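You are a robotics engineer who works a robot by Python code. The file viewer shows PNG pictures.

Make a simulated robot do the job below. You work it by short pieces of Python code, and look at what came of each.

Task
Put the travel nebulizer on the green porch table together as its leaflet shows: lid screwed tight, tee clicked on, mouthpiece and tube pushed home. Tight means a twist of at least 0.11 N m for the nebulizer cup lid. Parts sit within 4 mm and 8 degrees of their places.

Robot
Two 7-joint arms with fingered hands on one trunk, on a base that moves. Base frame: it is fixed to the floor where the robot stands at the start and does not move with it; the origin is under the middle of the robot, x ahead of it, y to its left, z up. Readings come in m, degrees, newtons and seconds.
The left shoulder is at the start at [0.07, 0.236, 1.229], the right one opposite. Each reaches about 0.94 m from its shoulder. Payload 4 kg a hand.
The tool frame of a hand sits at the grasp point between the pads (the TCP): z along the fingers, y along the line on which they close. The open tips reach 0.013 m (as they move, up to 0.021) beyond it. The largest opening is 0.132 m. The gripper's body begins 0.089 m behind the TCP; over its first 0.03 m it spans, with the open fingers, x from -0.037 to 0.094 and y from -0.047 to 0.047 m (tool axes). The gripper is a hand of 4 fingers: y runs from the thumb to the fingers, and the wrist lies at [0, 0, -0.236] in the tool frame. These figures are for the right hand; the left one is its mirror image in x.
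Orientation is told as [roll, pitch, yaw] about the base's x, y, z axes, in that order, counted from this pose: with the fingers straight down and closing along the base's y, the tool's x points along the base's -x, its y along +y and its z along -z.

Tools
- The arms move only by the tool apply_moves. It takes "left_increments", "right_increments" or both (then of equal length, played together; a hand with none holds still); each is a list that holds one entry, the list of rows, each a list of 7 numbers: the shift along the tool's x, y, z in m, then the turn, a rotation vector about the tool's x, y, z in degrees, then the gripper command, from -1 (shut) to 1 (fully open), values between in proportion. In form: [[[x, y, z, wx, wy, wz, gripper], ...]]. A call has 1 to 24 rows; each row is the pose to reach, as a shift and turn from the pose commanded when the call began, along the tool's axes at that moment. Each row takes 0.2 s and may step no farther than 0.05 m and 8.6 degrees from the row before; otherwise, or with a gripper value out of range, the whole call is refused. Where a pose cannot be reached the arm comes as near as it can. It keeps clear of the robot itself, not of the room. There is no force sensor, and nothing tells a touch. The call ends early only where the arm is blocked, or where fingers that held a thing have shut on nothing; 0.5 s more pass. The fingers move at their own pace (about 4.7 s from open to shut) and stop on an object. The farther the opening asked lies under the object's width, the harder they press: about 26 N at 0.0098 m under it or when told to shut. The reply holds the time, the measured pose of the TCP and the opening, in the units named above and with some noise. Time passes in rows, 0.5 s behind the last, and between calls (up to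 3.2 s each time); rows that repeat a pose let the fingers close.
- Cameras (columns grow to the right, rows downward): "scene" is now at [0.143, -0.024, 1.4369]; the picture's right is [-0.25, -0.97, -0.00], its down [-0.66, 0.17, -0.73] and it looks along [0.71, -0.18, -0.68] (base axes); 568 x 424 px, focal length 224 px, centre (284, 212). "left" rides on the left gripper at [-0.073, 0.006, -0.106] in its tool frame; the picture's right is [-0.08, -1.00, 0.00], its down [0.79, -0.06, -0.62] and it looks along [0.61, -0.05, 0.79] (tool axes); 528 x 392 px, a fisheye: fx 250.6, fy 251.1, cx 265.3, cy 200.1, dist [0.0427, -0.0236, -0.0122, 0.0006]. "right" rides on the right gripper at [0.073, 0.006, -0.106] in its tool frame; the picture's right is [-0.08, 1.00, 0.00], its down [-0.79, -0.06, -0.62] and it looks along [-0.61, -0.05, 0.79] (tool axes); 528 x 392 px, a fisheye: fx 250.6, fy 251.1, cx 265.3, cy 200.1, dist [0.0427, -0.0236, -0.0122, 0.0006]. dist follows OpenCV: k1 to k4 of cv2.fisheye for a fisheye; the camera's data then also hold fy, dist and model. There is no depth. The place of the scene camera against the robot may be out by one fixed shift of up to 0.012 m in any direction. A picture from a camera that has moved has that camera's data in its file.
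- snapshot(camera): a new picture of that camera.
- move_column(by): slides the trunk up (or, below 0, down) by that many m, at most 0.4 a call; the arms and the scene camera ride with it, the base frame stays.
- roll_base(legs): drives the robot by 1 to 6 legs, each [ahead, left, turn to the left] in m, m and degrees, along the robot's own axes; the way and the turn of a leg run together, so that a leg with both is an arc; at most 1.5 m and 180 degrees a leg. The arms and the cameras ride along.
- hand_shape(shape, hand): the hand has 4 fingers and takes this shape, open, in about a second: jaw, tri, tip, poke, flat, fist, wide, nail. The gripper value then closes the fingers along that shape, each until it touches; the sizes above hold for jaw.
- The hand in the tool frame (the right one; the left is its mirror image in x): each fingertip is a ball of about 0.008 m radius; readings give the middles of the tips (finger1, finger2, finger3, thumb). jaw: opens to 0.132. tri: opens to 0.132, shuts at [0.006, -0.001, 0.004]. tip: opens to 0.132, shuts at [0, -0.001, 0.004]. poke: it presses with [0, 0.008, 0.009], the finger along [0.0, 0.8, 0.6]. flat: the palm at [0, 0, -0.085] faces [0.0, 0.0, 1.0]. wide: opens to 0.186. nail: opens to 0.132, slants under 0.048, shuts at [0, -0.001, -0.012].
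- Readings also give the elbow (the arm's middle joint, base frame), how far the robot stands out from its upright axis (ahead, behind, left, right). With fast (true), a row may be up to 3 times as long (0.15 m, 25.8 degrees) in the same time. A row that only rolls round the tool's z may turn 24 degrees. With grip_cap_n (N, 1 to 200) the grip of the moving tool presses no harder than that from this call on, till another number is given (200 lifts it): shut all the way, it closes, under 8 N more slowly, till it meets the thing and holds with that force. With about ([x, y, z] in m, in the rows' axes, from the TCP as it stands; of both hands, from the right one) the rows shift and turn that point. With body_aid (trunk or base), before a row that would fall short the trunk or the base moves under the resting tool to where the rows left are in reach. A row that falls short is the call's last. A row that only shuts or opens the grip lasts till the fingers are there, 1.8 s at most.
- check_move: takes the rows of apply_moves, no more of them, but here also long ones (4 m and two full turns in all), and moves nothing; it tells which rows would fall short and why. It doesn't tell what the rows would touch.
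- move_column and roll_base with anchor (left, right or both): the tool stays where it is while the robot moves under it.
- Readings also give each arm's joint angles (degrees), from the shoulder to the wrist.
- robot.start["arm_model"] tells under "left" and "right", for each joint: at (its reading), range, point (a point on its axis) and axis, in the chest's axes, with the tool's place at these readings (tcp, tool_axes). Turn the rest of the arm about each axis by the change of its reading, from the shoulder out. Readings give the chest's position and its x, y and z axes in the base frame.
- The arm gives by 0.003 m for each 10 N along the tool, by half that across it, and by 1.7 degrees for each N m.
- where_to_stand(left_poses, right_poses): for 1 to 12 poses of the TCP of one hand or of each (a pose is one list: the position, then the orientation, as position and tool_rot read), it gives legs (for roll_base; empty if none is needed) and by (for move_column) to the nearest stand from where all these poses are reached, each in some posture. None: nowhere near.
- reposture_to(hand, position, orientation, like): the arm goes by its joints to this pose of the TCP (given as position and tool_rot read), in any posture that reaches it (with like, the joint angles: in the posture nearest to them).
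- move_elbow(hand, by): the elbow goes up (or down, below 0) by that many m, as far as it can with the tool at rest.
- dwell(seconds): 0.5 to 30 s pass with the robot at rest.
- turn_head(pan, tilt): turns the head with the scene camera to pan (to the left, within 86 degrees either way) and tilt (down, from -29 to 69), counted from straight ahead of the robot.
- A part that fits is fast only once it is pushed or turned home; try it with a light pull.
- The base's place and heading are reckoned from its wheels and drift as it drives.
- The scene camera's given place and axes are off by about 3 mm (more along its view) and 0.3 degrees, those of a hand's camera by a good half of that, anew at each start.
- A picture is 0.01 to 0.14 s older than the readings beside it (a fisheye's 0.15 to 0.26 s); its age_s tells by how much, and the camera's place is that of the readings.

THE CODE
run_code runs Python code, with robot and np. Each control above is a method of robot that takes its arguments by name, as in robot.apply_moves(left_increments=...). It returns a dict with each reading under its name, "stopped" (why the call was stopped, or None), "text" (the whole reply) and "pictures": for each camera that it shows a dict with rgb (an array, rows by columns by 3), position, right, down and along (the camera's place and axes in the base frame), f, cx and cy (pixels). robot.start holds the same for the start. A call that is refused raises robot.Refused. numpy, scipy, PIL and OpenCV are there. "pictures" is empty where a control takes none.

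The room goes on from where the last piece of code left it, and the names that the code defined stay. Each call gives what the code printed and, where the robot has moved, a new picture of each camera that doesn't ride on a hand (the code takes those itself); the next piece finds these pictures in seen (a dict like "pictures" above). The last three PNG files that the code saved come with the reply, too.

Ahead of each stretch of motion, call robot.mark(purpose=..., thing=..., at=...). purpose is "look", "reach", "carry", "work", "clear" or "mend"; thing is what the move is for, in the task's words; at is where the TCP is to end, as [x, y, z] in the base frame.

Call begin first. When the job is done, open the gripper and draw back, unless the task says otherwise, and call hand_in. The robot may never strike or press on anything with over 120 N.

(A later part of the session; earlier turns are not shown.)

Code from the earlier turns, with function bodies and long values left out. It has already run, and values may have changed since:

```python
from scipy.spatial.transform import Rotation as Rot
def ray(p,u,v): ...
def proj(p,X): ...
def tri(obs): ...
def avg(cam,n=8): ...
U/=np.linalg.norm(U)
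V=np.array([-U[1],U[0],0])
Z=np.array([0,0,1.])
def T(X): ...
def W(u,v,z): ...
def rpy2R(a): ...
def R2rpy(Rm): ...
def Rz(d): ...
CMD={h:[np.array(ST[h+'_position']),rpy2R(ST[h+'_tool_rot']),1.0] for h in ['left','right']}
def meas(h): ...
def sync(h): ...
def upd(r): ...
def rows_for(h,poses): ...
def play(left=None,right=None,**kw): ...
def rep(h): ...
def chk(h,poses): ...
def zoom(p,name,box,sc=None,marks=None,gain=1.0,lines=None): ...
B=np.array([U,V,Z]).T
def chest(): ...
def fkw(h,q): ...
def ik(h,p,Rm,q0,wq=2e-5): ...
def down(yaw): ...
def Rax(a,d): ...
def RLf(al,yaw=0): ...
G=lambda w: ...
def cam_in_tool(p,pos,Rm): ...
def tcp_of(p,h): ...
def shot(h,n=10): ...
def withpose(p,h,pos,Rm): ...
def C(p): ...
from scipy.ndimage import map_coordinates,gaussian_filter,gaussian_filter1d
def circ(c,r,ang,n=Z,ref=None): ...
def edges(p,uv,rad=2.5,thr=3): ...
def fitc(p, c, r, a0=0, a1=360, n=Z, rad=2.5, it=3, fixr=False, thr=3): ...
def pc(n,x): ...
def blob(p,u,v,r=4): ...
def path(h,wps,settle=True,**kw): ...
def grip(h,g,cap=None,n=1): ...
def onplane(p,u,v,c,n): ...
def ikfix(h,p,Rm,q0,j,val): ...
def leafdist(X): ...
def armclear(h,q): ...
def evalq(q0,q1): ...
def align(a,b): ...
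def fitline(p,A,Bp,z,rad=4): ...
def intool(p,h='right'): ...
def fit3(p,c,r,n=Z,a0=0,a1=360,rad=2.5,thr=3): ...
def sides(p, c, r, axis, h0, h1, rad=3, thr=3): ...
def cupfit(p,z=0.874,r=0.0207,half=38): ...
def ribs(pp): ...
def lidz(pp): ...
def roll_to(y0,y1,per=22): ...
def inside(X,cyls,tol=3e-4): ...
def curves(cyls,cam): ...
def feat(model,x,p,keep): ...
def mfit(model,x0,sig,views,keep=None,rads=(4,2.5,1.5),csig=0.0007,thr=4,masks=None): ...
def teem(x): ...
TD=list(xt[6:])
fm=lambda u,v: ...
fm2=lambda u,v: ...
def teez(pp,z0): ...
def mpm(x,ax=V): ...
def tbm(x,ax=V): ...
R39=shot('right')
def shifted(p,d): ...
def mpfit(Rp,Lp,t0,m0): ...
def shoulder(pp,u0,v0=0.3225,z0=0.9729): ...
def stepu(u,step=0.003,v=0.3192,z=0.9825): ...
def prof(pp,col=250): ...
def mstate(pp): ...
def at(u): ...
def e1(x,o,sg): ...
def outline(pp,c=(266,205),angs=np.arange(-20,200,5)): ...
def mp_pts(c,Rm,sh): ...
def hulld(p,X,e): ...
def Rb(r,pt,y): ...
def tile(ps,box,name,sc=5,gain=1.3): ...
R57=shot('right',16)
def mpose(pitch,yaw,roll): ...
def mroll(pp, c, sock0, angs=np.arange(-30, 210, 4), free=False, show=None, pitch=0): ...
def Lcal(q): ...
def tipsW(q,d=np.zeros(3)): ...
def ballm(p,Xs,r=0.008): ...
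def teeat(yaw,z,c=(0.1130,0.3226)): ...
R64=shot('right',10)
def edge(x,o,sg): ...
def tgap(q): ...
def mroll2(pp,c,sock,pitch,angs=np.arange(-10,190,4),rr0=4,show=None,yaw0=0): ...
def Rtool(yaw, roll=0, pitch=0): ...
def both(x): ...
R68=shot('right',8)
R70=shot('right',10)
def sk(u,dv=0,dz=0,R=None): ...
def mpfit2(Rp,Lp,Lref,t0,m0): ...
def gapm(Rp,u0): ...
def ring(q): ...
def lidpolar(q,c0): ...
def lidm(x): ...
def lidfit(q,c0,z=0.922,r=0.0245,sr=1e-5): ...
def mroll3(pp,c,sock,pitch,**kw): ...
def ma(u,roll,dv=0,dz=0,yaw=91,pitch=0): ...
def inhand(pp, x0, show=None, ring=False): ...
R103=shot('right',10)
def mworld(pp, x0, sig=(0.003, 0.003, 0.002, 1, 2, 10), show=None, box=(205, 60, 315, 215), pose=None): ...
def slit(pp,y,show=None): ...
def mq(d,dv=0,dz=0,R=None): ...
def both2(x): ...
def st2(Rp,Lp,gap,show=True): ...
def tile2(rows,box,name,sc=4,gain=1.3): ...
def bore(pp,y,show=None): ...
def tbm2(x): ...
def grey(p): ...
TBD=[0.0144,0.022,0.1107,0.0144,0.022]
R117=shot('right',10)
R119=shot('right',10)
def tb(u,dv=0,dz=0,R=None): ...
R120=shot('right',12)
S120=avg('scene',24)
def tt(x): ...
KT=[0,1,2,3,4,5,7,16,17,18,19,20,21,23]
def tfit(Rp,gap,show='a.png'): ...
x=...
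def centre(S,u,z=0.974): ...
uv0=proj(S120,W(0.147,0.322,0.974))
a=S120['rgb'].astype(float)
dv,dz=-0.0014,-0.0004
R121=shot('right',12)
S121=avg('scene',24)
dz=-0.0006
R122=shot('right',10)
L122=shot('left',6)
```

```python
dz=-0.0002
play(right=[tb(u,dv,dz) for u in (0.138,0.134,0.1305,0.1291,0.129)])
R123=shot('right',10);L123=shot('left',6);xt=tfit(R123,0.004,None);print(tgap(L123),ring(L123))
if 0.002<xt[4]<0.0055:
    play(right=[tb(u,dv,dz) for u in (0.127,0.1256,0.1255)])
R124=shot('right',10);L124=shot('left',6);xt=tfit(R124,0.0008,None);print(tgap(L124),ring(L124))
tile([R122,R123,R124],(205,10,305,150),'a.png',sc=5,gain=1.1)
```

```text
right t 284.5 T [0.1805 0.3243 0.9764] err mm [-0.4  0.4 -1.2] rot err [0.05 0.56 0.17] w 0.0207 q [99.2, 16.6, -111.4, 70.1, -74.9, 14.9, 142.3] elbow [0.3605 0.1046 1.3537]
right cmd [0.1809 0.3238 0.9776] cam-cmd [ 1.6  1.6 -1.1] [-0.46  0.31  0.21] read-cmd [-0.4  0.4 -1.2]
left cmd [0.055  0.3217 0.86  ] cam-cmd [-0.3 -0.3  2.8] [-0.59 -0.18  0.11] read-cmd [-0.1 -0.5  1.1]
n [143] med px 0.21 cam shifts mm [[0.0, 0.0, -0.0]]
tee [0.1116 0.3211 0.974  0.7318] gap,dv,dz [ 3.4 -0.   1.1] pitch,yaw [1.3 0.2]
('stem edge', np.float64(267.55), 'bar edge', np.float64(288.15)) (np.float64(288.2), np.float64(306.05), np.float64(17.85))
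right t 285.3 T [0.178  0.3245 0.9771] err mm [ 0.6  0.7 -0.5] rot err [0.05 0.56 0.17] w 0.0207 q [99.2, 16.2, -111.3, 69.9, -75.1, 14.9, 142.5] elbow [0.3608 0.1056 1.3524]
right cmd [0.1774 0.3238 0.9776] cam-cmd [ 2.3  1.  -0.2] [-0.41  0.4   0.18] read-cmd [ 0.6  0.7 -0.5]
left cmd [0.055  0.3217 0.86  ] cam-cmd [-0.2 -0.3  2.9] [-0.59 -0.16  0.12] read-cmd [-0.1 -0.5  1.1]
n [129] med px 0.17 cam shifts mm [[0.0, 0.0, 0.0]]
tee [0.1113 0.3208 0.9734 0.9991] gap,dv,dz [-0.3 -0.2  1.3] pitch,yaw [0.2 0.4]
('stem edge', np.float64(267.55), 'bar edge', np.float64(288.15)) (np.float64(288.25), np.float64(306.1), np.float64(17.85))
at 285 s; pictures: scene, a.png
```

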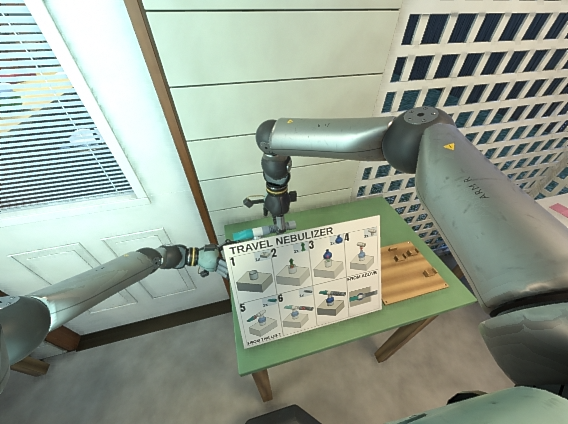

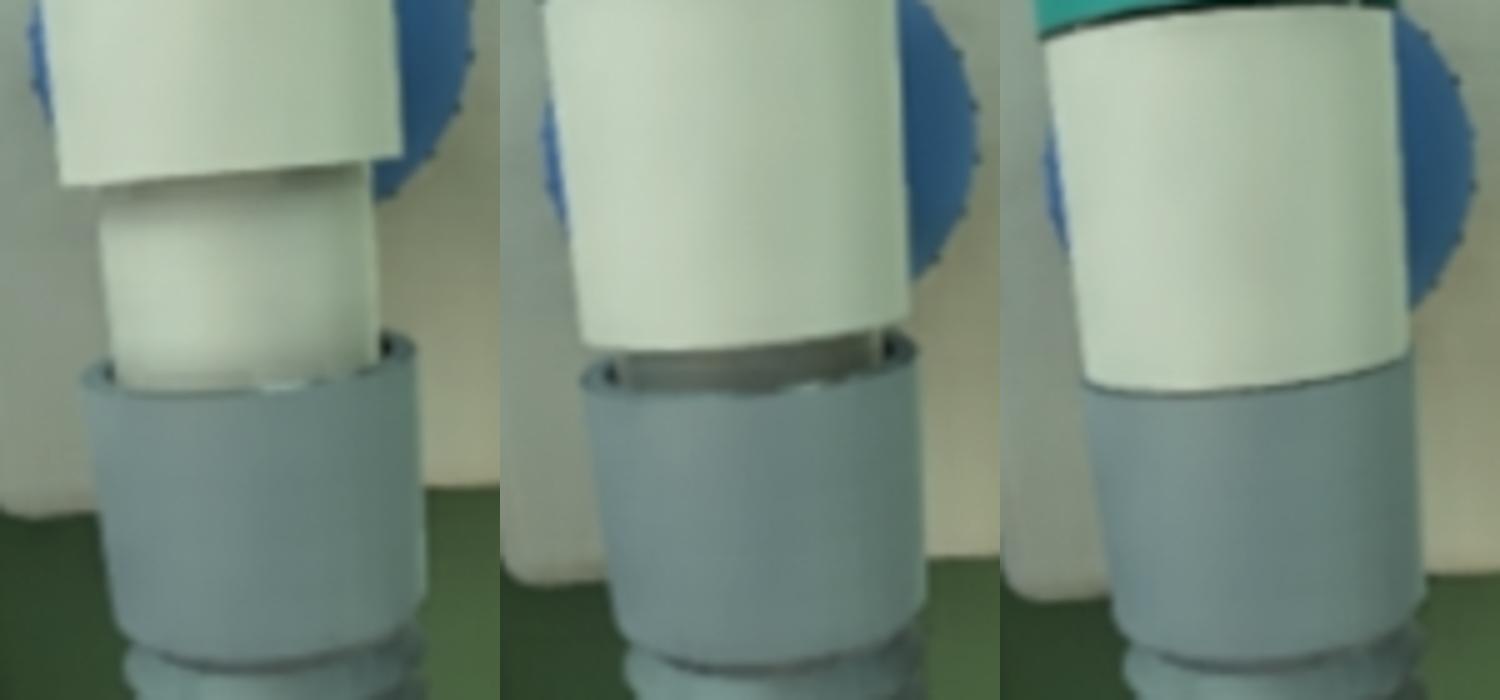

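```python
play(right=[tb(u,dv,dz) for u in (0.1238,0.1224,0.1223)])
R125=shot('right',8);L125=shot('left',6);print(tgap(L125),ring(L125))
n0=tb(0.1248,dv,dz)
robot.mark(purpose='clear',thing='tube',at=list(map(float,n0[0])))
play(right=[tb(0.124,dv,dz),n0,(n0[0],n0[1],G(0.042))])
R126=shot('right',12);L126=shot('left',8);xt=tfit(R126,0.0005,None);print(tgap(L126),ring(L126))
tile([R124,R125,R126],(205,0,305,280),'a.png',sc=4,gain=1.1)
S126=avg('scene',24);zoom(S126,'s.png',(225,205,320,255))
```

```text
right t 286.0 T [0.1775 0.3234 0.9788] err mm [ 3.3 -0.3  1.2] rot err [-0.17  0.51 -0.03] w 0.0207 q [99.2, 16.0, -111.2, 70.0, -75.3, 14.8, 142.8] elbow [0.358  0.1017 1.3538]
right cmd [0.1742 0.3237 0.9776] cam-cmd [ 5.   2.  -0.9] [-0.42  0.22 -0.03] read-cmd [ 3.3 -0.3  1.2]
left cmd [0.055  0.3217 0.86  ] cam-cmd [-0.2 -0.2  2.9] [-0.59 -0.11  0.13] read-cmd [-0.  -0.5  1.1]
('stem edge', np.float64(267.55), 'bar edge', np.float64(288.2)) (np.float64(288.3), np.float64(306.15), np.float64(17.85))
right t 288.1 T [0.1759 0.3248 0.9767] err mm [-0.8  1.  -0.9] rot err [0.05 0.56 0.07] w 0.0404 q [100.4, 15.8, -113.3, 70.7, -73.6, 16.5, 143.6] elbow [0.3567 0.1014 1.3597]
right cmd [0.1767 0.3238 0.9776] cam-cmd [ 0.2  0.3 -1.1] [-0.41  0.37  0.15] read-cmd [-0.8  1.  -0.9]
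left cmd [0.055  0.3217 0.86  ] cam-cmd [-0.2 -0.3  2.8] [-0.59 -0.18  0.11] read-cmd [-0.1 -0.5  1.1]
n [135] med px 0.12 cam shifts mm [[0.0, -0.0, 0.0]]
tee [0.1127 0.3214 0.9738 0.8253] gap,dv,dz [-0.2 -0.3 -0.1] pitch,yaw [0.6 0.4]
('stem edge', np.float64(267.6), 'bar edge', np.float64(288.15)) (np.float64(288.25), np.float64(306.0), np.float64(17.75))
at 288 s; pictures: scene, a.png, s.png
```

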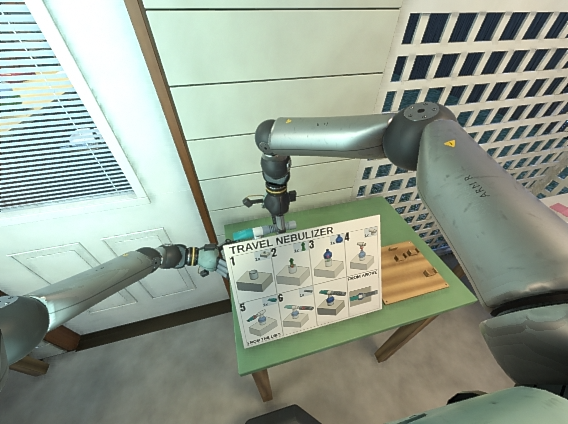

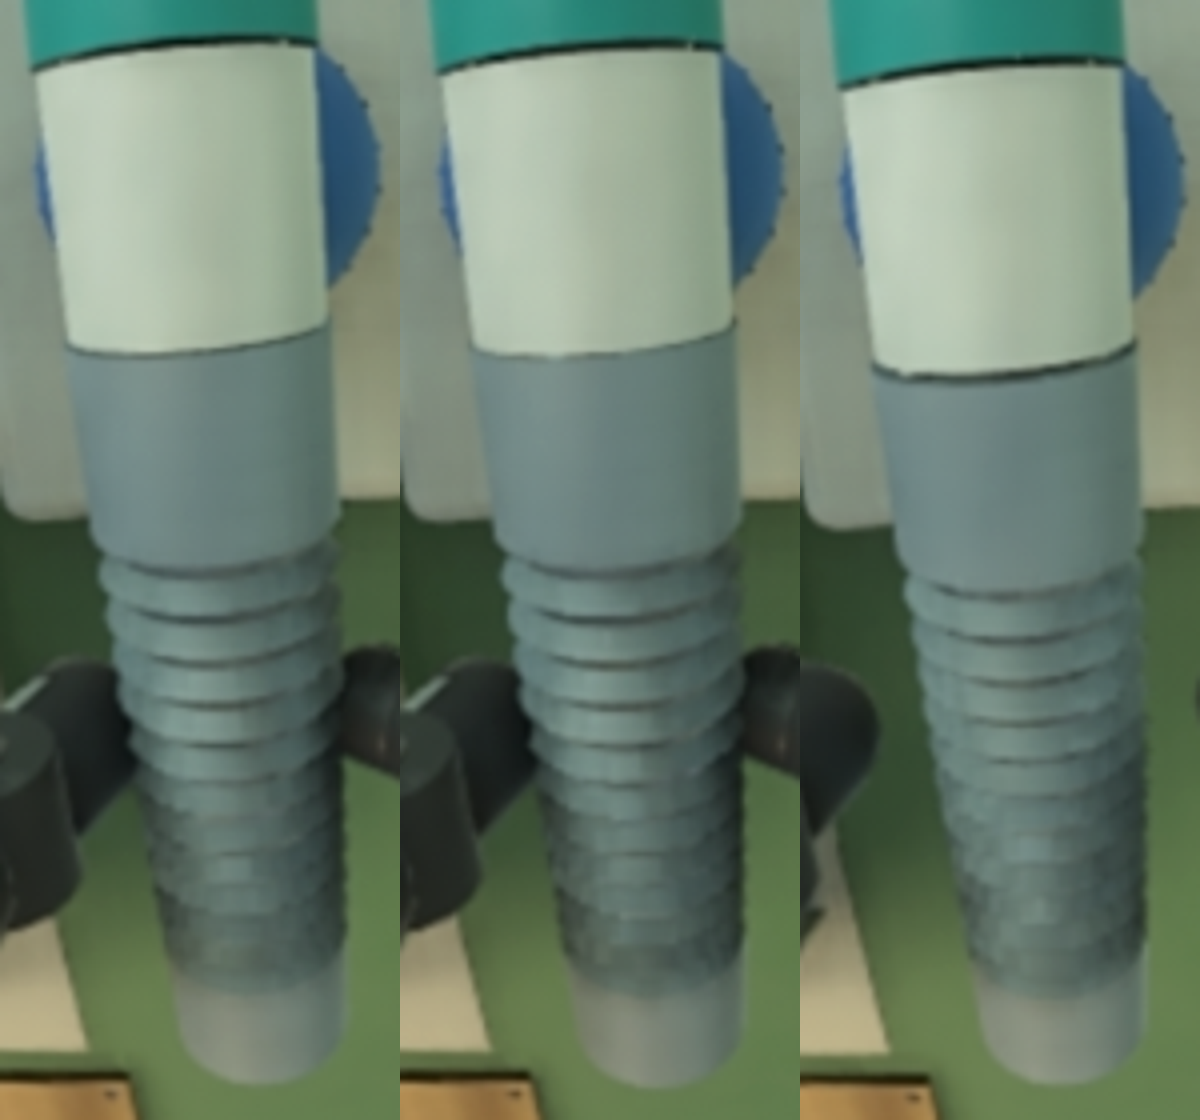

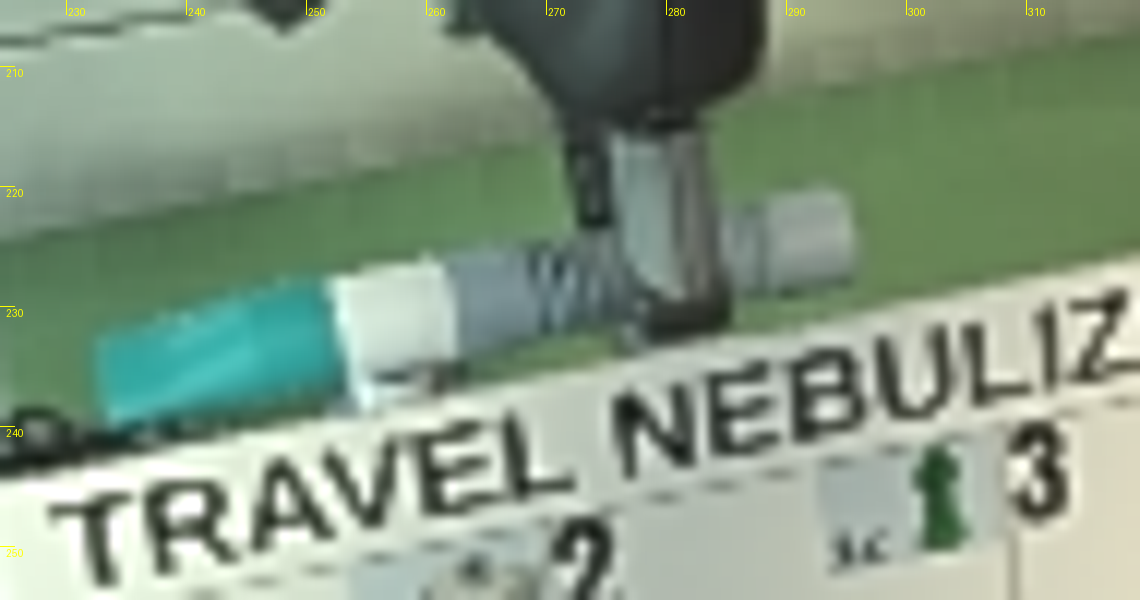

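```python
print(T(tri([(C(R103),201,115),(C(R64),180,96.5),(C(R57),347.5,69)])[0]) if isinstance(tri([(C(R103),201,115),(C(R57),347.5,69)]),tuple) else T(tri([(C(R103),201,115),(C(R64),180,96.5),(C(R57),347.5,69)])))
for u in (0.095,0.10,0.105):
    for q,px in ((R103,(50.5,231.5)),(R103,(115,178)),(R103,(201,115)),(R64,(2,228))):
        o,d=ray(C(q),*px);X=o+d*((W(u,0,0)-o)@U)/(d@U);print(u,T(X).round(3),end=' | ')
    print()
tile([R117,R120,R121],(210,62,300,100),'a.png',sc=6,gain=1.2)
tile([R39,R70],(215,105,295,145),'b.png',sc=7,gain=1.2)
```

```text
[0.1015 0.2314 0.8244]
0.095 [0.095 0.187 1.034] | 0.095 [0.095 0.208 0.974] | 0.095 [0.095 0.24  0.85 ] | 0.095 [0.095 0.181 1.033] | 
0.1 [0.1   0.177 1.03 ] | 0.1 [0.1   0.2   0.966] | 0.1 [0.1   0.234 0.834] | 0.1 [0.1   0.167 1.028] | 
0.105 [0.105 0.168 1.026] | 0.105 [0.105 0.192 0.958] | 0.105 [0.105 0.228 0.819] | 0.105 [0.105 0.154 1.022] |
at 288 s; pictures: a.png, b.png
```

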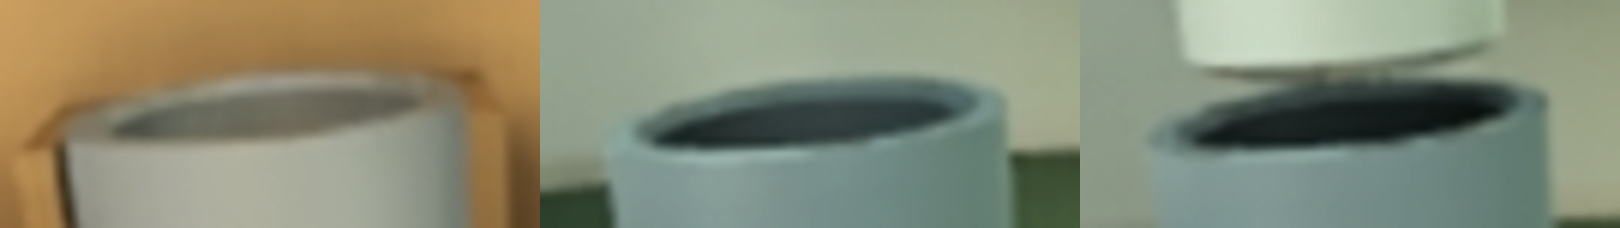

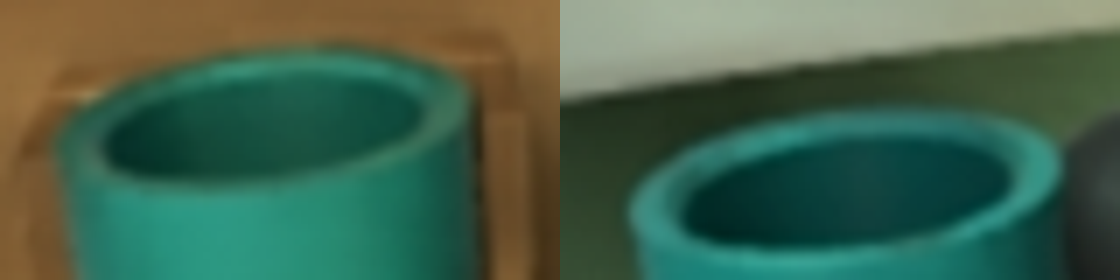

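```python
dz=-0.0013
robot.mark(purpose='mend',thing='tube',at=list(map(float,W(0.6617,0.162,0.856))))
p_=tb(0.1262,dv,dz)
play(right=[(p_[0],p_[1],G(0.031))]);play(right=[p_],grip_cap_n=10)
R127=shot('right',8);xt=tfit(R127,0.0005,None)
play(right=[tb(u,dv,dz+0.0004) for u in (0.128,0.1315,0.135)])
R128=shot('right',8);L128=shot('left',6);xt=tfit(R128,0.0085,None);print(tgap(L128),ring(L128))
tile([R123,R127,R128],(205,0,305,280),'a.png',sc=4,gain=1.1)
```

```text
right t 288.8 T [0.1775 0.3237 0.9748] err mm [-0.6 -0.  -1.7] rot err [0.05 0.56 0.07] w 0.0336 q [100.3, 15.9, -113.4, 70.6, -73.5, 16.4, 143.4] elbow [0.358  0.103  1.3568]
right t 290.1 T [0.1774 0.3234 0.9747] err mm [-0.7 -0.3 -1.8] rot err [0.05 0.56 0.07] w 0.0239 q [100.3, 15.9, -113.4, 70.6, -73.5, 16.4, 143.5] elbow [0.358  0.103  1.3568]
right cmd [0.1781 0.3238 0.9765] cam-cmd [ 0.2  2.1 -0.5] [-0.37  0.41  0.2 ] read-cmd [-0.7 -0.3 -1.8]
n [138] med px 0.21 cam shifts mm [[0.0, 0.0, 0.0]]
tee [0.1128 0.321  0.9737 0.6291] gap,dv,dz [0.2 0.1 0.4] pitch,yaw [-0.9 -1.6]
right t 291.1 T [0.1866 0.3254 0.976 ] err mm [-0.4  1.5 -0.9] rot err [0.05 0.56 0.07] w 0.0231 q [100.4, 17.0, -113.4, 71.1, -73.5, 16.2, 142.8] elbow [0.364  0.1033 1.3584]
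right cmd [0.1869 0.324  0.9769] cam-cmd [ 0.3  2.2 -0.9] [-0.41  0.36  0.27] read-cmd [-0.4  1.5 -0.9]
left cmd [0.055  0.3217 0.86  ] cam-cmd [-0.2 -0.3  2.8] [-0.59 -0.17  0.11] read-cmd [-0.1 -0.5  1.1]
n [141] med px 0.19 cam shifts mm [[-0.0, 0.0, 0.0]]
tee [0.1142 0.3209 0.9734 0.9111] gap,dv,dz [8.1 0.2 1.3] pitch,yaw [-0.9 -1.3]
('stem edge', np.float64(267.6), 'bar edge', np.float64(288.15)) (np.float64(288.25), np.float64(305.9), np.float64(17.65))
at 291 s; pictures: scene, a.png
```

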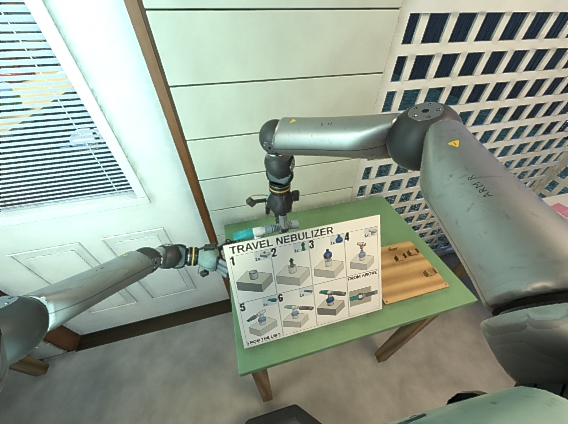

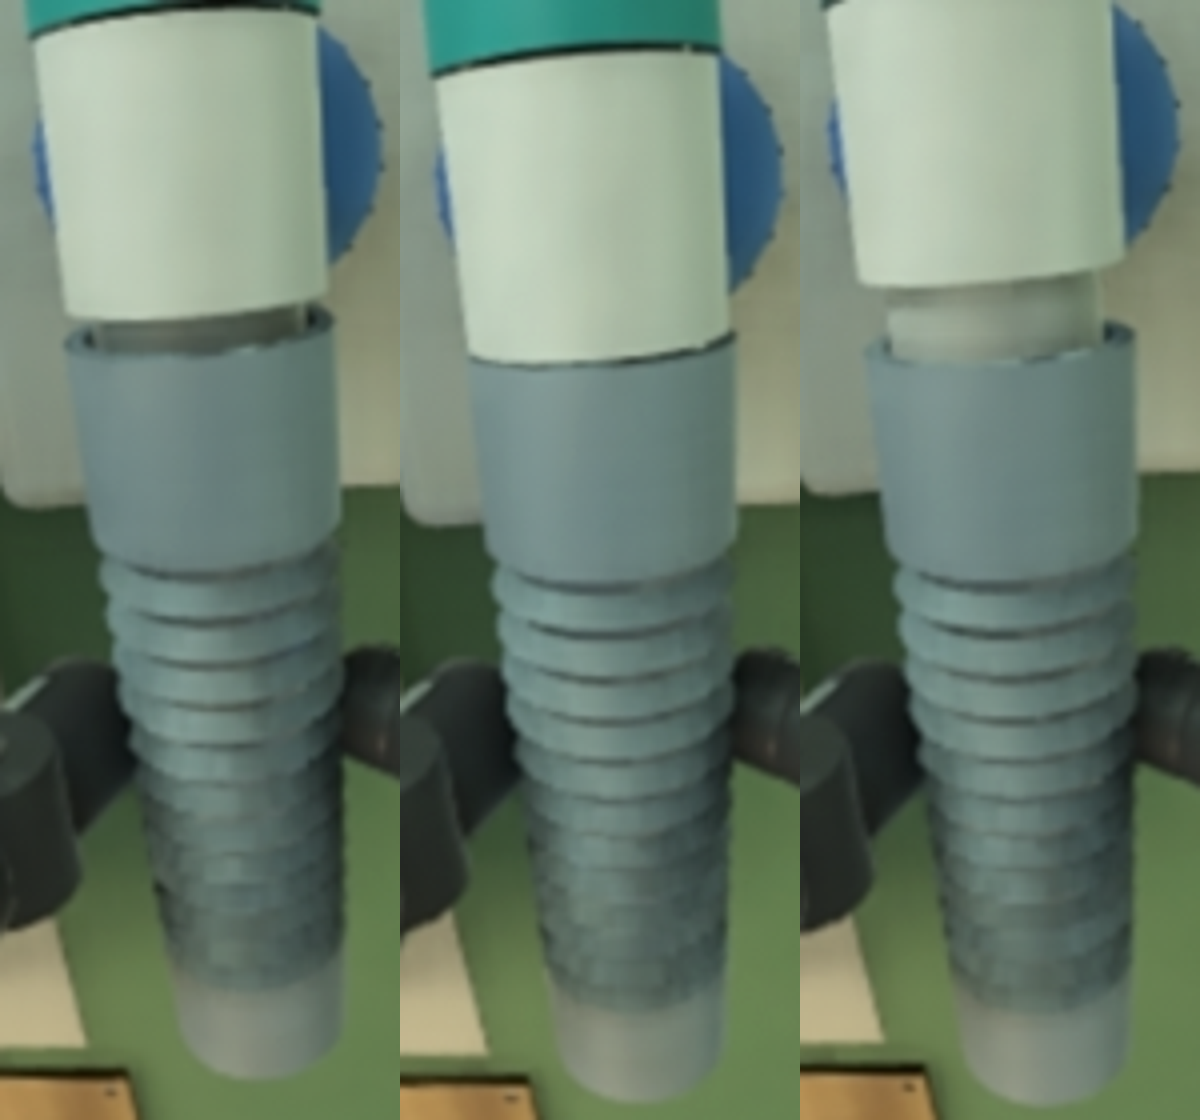

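```python
play(right=[tb(u,dv,dz+0.0006) for u in (0.140,0.147,0.155,0.163)])
Rt=down(2.4);Pt=W(0.6617,0.1612,0.8558)
ps=path('right',[(W(0.30,0.335,0.986),down(-85)),(W(0.46,0.342,0.99),down(-62)),(W(0.575,0.305,0.96),down(-38)),(W(0.648,0.19,0.915),down(-6)),(Pt+0.024*Z,Rt)],step=0.042,rstep=8)
play(right=ps,grip_cap_n=14)
R129=shot('right',10)
x1,vs=mfit(tbm2,[0.664,0.1097,0.8514+0.025,0.3,0,0.5]+TBD,[.004,.004,.003,2,.01,2]+[1e-5]*5,[grey(C(R129))],None,csig=1e-5,rads=(5,3,2,1.5),thr=6);print(x1.round(4))
tile([R117,R119,R129],(200,55,320,280),'a.png',sc=4)
```

```text
right t 292.4 T [0.2152 0.3236 0.9752] err mm [ 0.2 -0.9 -1.9] rot err [0.11 0.49 0.17] w 0.0231 q [100.7, 20.6, -113.6, 72.7, -73.6, 15.7, 140.7] elbow [0.3819 0.0978 1.3625]
right t 296.7 T [0.6604 0.1606 0.878 ] err mm [-1.3 -0.6 -1.8] rot err [ 0.18  0.55 -0.43] w 0.0222 q [96.3, 71.6, -122.9, 73.4, -64.6, 9.7, 1.2] elbow [ 0.6099 -0.0986  1.3077]
right cmd [0.6617 0.1612 0.8798] cam-cmd [-0.6 -0.3 -2.8] [-0.25  0.36 -0.33] read-cmd [-1.3 -0.6 -1.8]
n [128] med px 0.32 cam shifts mm [[-0.0, -0.0, -0.0]]
[0.6644 0.1106 0.879  0.0066 0.     0.4512 0.0144 0.022  0.1107 0.0144
 0.022 ]
at 297 s; pictures: scene, a.png
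```

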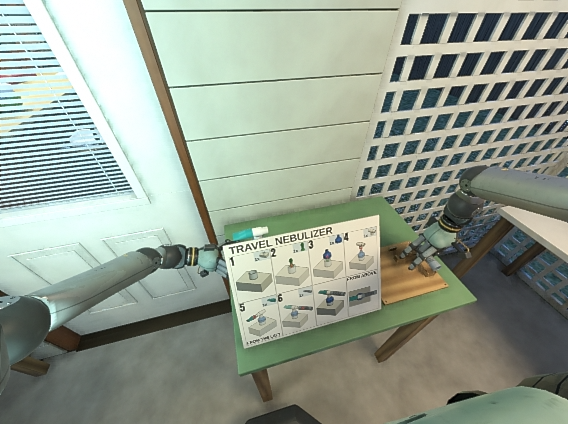

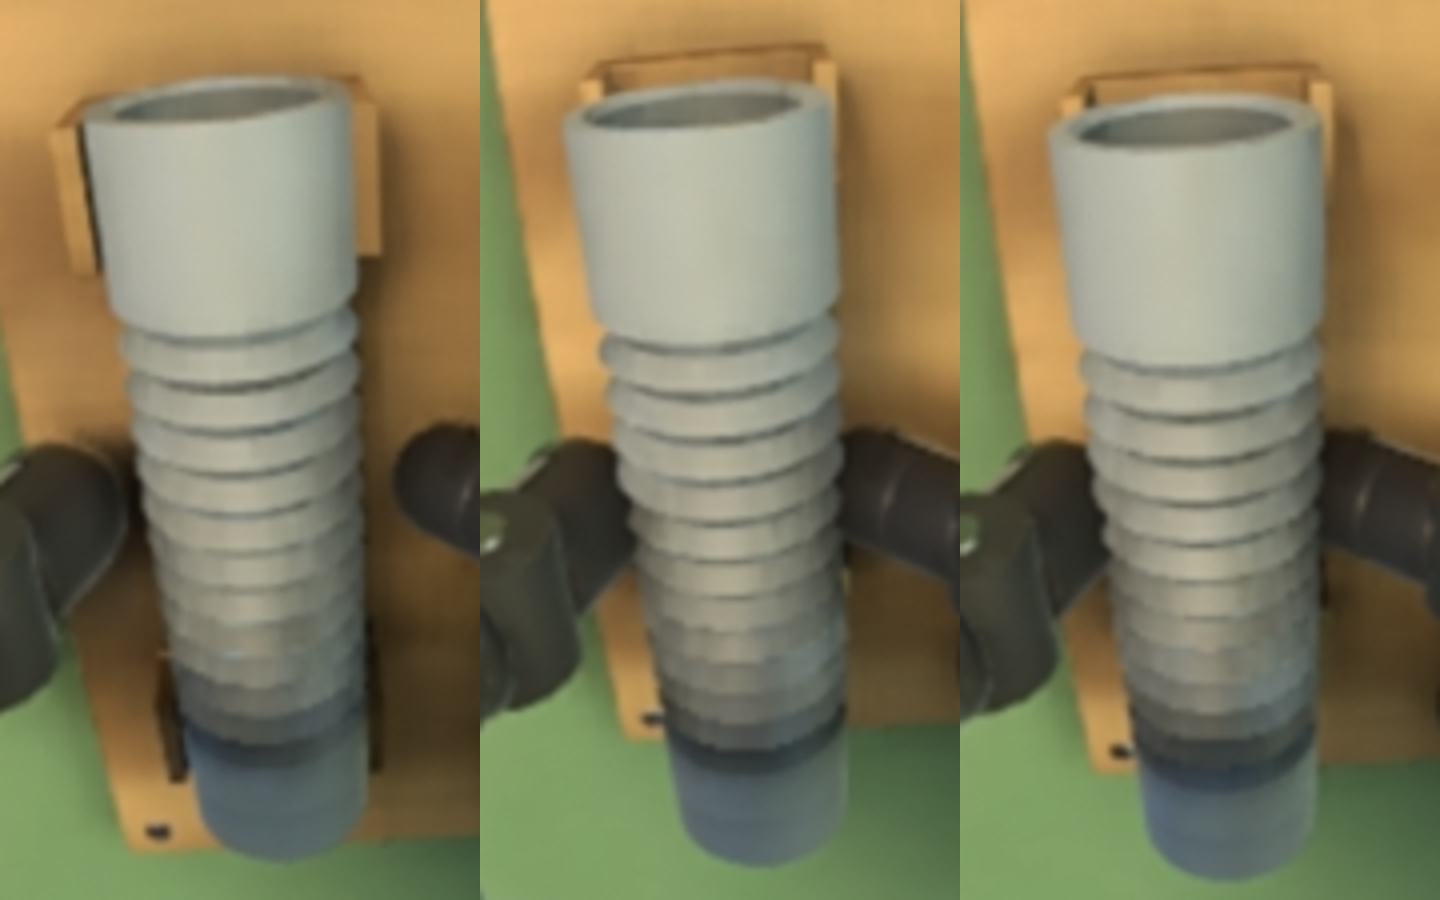

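```python
Pt=W(0.6614,0.1608,0.8535)
play(right=[(Pt+h*Z,Rt,-1) for h in (0.019,0.010,0.003,0.0003,0)])
R130=shot('right',6)
play(right=[(Pt,Rt,G(0.038))])
R131=shot('right',8)
x1,vs=mfit(tbm2,[0.664,0.110,0.8514,0.3,0,0.5]+TBD,[.004,.004,.003,2,.01,2]+[1e-5]*5,[grey(C(R131))],None,csig=1e-5,rads=(5,3,2,1.5),thr=6);print(x1.round(4))
tile([R117,R130,R131],(200,55,320,280),'b.png',sc=4)
offT=np.array([0,-0.002,0.0045]);cT=(0.1135,0.3233)
fin=teeat(91,0.992,cT)
ps=path('right',[(Pt+0.03*Z,None),(W(0.648,0.20,0.925),down(14)),(W(0.58,0.31,0.965),down(36)),(W(0.46,0.355,1.0),down(58)),(W(0.25,0.35,1.02),down(86)),(W(0.135,0.328,1.018),down(91)),fin[:2]],step=0.044,rstep=8)
chk('right',ps)
robot.mark(purpose='mend',thing='tee',at=list(map(float,teeat(91,0.974,cT)[0])))
if abs(x1[2]-0.8514)<0.003:
    play(right=ps)
    R132=shot('right',10);L132=shot('left',6);print(tgap(L132),ring(L132))
    zoom(R132,'r.png',(0,0,528,392),sc=2)
```

```text
right t 298.0 T [0.6599 0.1599 0.851 ] err mm [-1.5 -0.9 -2.5] rot err [ 0.18  0.55 -0.43] w 0.0222 q [92.0, 70.1, -122.9, 71.5, -60.5, 10.3, 1.8] elbow [ 0.6086 -0.0901  1.2979]
right cmd [0.6614 0.1608 0.8535] cam-cmd [-1.5 -0.4 -3.5] [-0.39  0.26 -0.33] read-cmd [-1.5 -0.9 -2.5]
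right t 299.5 T [0.6599 0.1597 0.8511] err mm [-1.5 -1.1 -2.4] rot err [ 0.18  0.55 -0.43] w 0.0388 q [92.0, 70.1, -122.9, 71.6, -60.5, 10.3, 1.8] elbow [ 0.6086 -0.0901  1.2979]
right cmd [0.6614 0.1608 0.8535] cam-cmd [-1.5 -0.6 -3.4] [-0.4   0.27 -0.33] read-cmd [-1.5 -1.1 -2.4]
n [133] med px 0.19 cam shifts mm [[0.0, -0.0, 0.0]]
[0.6637 0.1103 0.851  0.4178 0.     0.6899 0.0144 0.022  0.1107 0.0144
 0.022 ]
every row is in reach
right fingertips at the last pose, as now bent (base frame): [[0.64, -0.083, 1.003], [0.679, -0.021, 0.991], [0.607, -0.05, 1.008], [0.722, 0.015, 0.993]]
right t 304.2 T [0.1137 0.3212 0.9959] err mm [ 0.2 -0.1 -0.6] rot err [-0.15  0.65 -0.53] w 0.0384 q [102.7, 7.1, -114.9, 66.8, -73.1, 21.0, -30.5] elbow [0.3073 0.1088 1.376 ]
right cmd [0.1135 0.3213 0.9965] cam-cmd [ 1.3 -0.1 -0.1] [-0.45  0.24 -0.42] read-cmd [ 0.2 -0.1 -0.6]
left cmd [0.055  0.3217 0.86  ] cam-cmd [-0.2 -0.3  2.9] [-0.59 -0.19  0.13] read-cmd [-0.1 -0.5  1.1]
('stem edge', np.float64(267.4), 'bar edge', np.float64(288.1)) (np.float64(288.2), np.float64(306.2), np.float64(18.0))
at 304 s; pictures: scene, b.png, r.png
```

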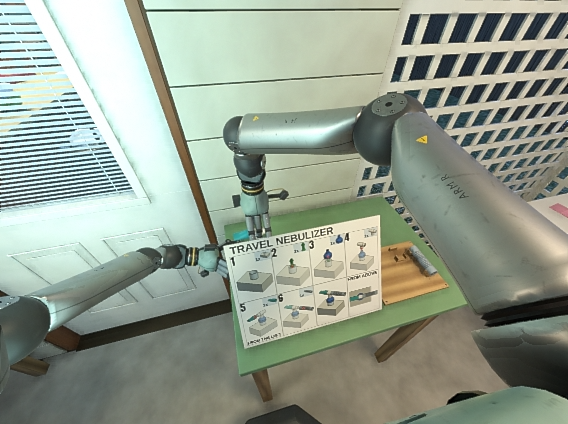

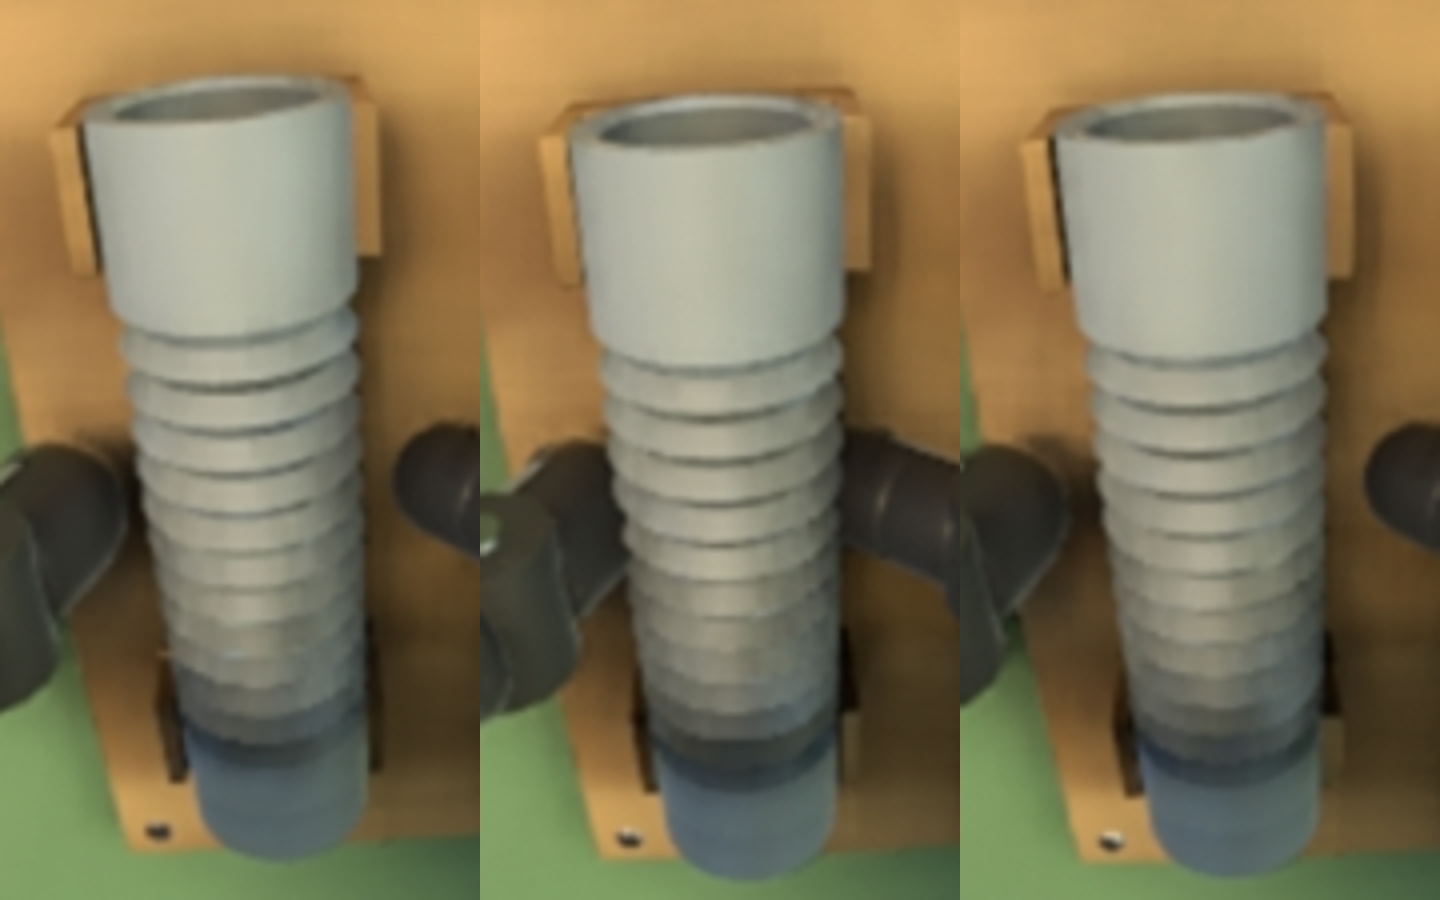

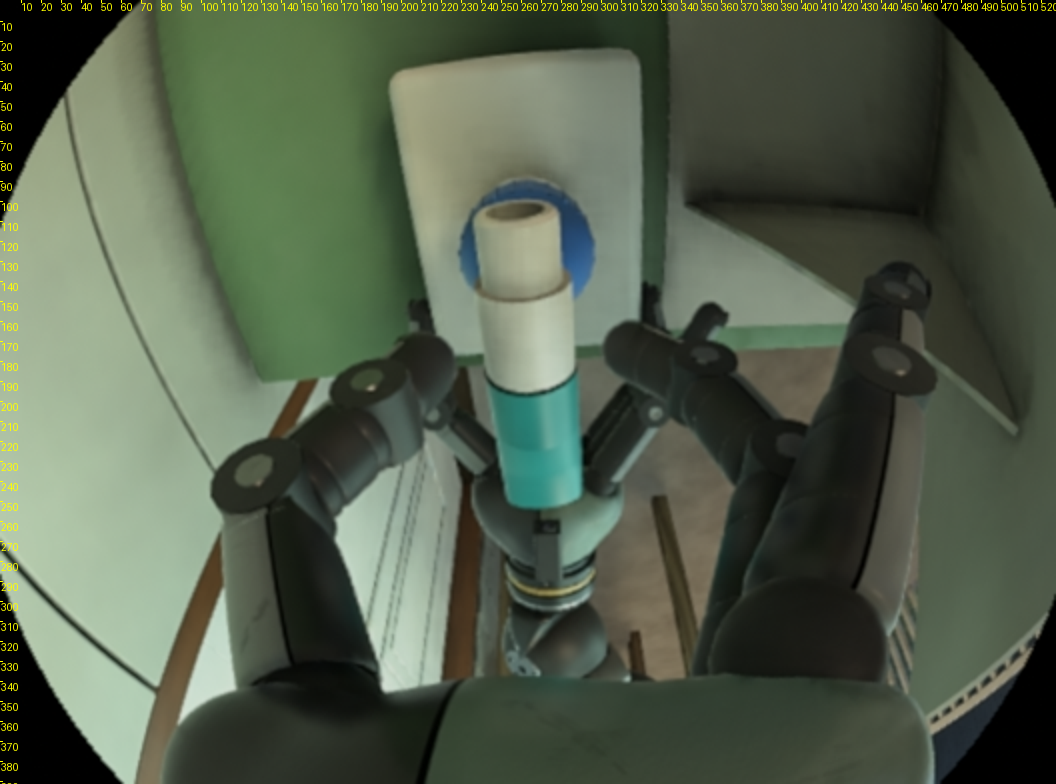

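```python
import inspect
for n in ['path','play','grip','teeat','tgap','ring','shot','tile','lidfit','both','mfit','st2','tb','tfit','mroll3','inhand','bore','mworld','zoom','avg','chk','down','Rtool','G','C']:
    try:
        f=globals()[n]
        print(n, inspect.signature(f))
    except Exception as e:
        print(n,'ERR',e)
print(T(CMD['right'][0]), CMD['right'][1:])
print(T(CMD['left'][0]))
R133=shot('right','R133'); L133=shot('left','L133')
```

```text
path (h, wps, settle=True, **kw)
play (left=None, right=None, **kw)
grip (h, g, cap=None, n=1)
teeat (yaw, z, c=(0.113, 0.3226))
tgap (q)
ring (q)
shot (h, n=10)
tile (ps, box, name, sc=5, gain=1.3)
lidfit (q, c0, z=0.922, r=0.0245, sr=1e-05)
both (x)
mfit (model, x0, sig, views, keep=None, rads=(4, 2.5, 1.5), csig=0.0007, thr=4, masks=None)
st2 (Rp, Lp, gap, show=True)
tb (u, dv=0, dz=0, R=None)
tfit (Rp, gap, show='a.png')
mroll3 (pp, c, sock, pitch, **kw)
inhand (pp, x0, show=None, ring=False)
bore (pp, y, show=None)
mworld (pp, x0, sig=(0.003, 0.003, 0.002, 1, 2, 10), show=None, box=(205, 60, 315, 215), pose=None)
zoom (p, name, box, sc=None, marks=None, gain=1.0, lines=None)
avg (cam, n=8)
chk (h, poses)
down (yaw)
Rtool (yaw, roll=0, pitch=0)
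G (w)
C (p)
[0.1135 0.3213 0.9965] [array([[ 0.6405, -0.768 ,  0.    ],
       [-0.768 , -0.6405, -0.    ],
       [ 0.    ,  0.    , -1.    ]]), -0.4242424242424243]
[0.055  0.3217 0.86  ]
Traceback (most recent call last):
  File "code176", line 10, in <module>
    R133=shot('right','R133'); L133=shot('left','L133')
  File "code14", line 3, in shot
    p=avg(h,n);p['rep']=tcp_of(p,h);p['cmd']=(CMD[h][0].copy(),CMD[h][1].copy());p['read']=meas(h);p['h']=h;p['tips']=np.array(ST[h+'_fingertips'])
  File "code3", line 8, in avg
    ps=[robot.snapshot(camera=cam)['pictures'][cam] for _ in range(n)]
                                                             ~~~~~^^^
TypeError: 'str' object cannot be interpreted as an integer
at 304 s; pictures: none, as the robot has not moved
```

```python
R133=shot('right'); L133=shot('left')
from PIL import Image
def sv(p,name,sc=2):
    im=Image.fromarray(np.clip(p['rgb'],0,255).astype(np.uint8)); im=im.resize((im.width*sc,im.height*sc),Image.LANCZOS); im.save(name)
sv(R133,'a.png'); sv(L133,'b.png')
S133=avg('scene'); sv(S133,'c.png')
import dis
print(tgap(L133), ring(L133))
print(teeat(91,0.974,cT), T(teeat(91,0.974,cT)[0]))
print(T(teeat(-89,0.974,(0.113,0.3212))[0]))
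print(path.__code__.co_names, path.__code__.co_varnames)
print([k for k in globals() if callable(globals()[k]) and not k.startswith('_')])
```

```text
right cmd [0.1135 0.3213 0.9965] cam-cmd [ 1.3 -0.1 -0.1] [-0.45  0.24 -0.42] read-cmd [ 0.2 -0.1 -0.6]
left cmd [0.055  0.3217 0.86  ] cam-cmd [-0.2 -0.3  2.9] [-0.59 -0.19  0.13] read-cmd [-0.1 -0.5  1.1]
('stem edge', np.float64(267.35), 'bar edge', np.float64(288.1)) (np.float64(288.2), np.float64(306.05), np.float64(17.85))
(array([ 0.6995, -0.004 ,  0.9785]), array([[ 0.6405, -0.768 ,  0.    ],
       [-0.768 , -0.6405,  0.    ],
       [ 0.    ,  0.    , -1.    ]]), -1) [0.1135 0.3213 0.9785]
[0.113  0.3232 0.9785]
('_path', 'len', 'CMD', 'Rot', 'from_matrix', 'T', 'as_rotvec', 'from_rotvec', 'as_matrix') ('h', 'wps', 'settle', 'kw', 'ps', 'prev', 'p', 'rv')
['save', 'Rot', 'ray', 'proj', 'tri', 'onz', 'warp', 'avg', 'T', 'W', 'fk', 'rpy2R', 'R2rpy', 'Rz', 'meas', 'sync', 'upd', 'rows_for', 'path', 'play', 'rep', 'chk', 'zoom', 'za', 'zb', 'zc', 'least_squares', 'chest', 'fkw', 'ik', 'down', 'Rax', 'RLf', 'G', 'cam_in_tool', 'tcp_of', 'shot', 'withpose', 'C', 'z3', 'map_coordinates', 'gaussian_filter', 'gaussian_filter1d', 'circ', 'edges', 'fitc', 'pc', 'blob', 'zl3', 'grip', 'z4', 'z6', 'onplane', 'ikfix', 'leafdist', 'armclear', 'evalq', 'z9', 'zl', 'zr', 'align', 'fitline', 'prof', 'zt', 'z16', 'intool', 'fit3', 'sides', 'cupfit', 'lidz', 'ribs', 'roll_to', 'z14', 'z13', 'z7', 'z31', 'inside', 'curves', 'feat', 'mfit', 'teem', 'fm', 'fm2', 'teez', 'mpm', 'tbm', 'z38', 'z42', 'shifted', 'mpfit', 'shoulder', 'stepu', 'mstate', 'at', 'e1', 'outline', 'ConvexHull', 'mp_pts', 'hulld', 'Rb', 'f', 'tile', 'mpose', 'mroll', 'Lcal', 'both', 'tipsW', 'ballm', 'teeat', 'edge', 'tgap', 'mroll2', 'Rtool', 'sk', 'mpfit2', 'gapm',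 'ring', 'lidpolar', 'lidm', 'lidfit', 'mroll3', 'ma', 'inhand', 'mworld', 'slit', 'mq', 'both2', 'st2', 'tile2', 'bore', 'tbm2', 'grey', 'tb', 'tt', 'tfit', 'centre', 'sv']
at 304 s; pictures: a.png, b.png, c.png
```

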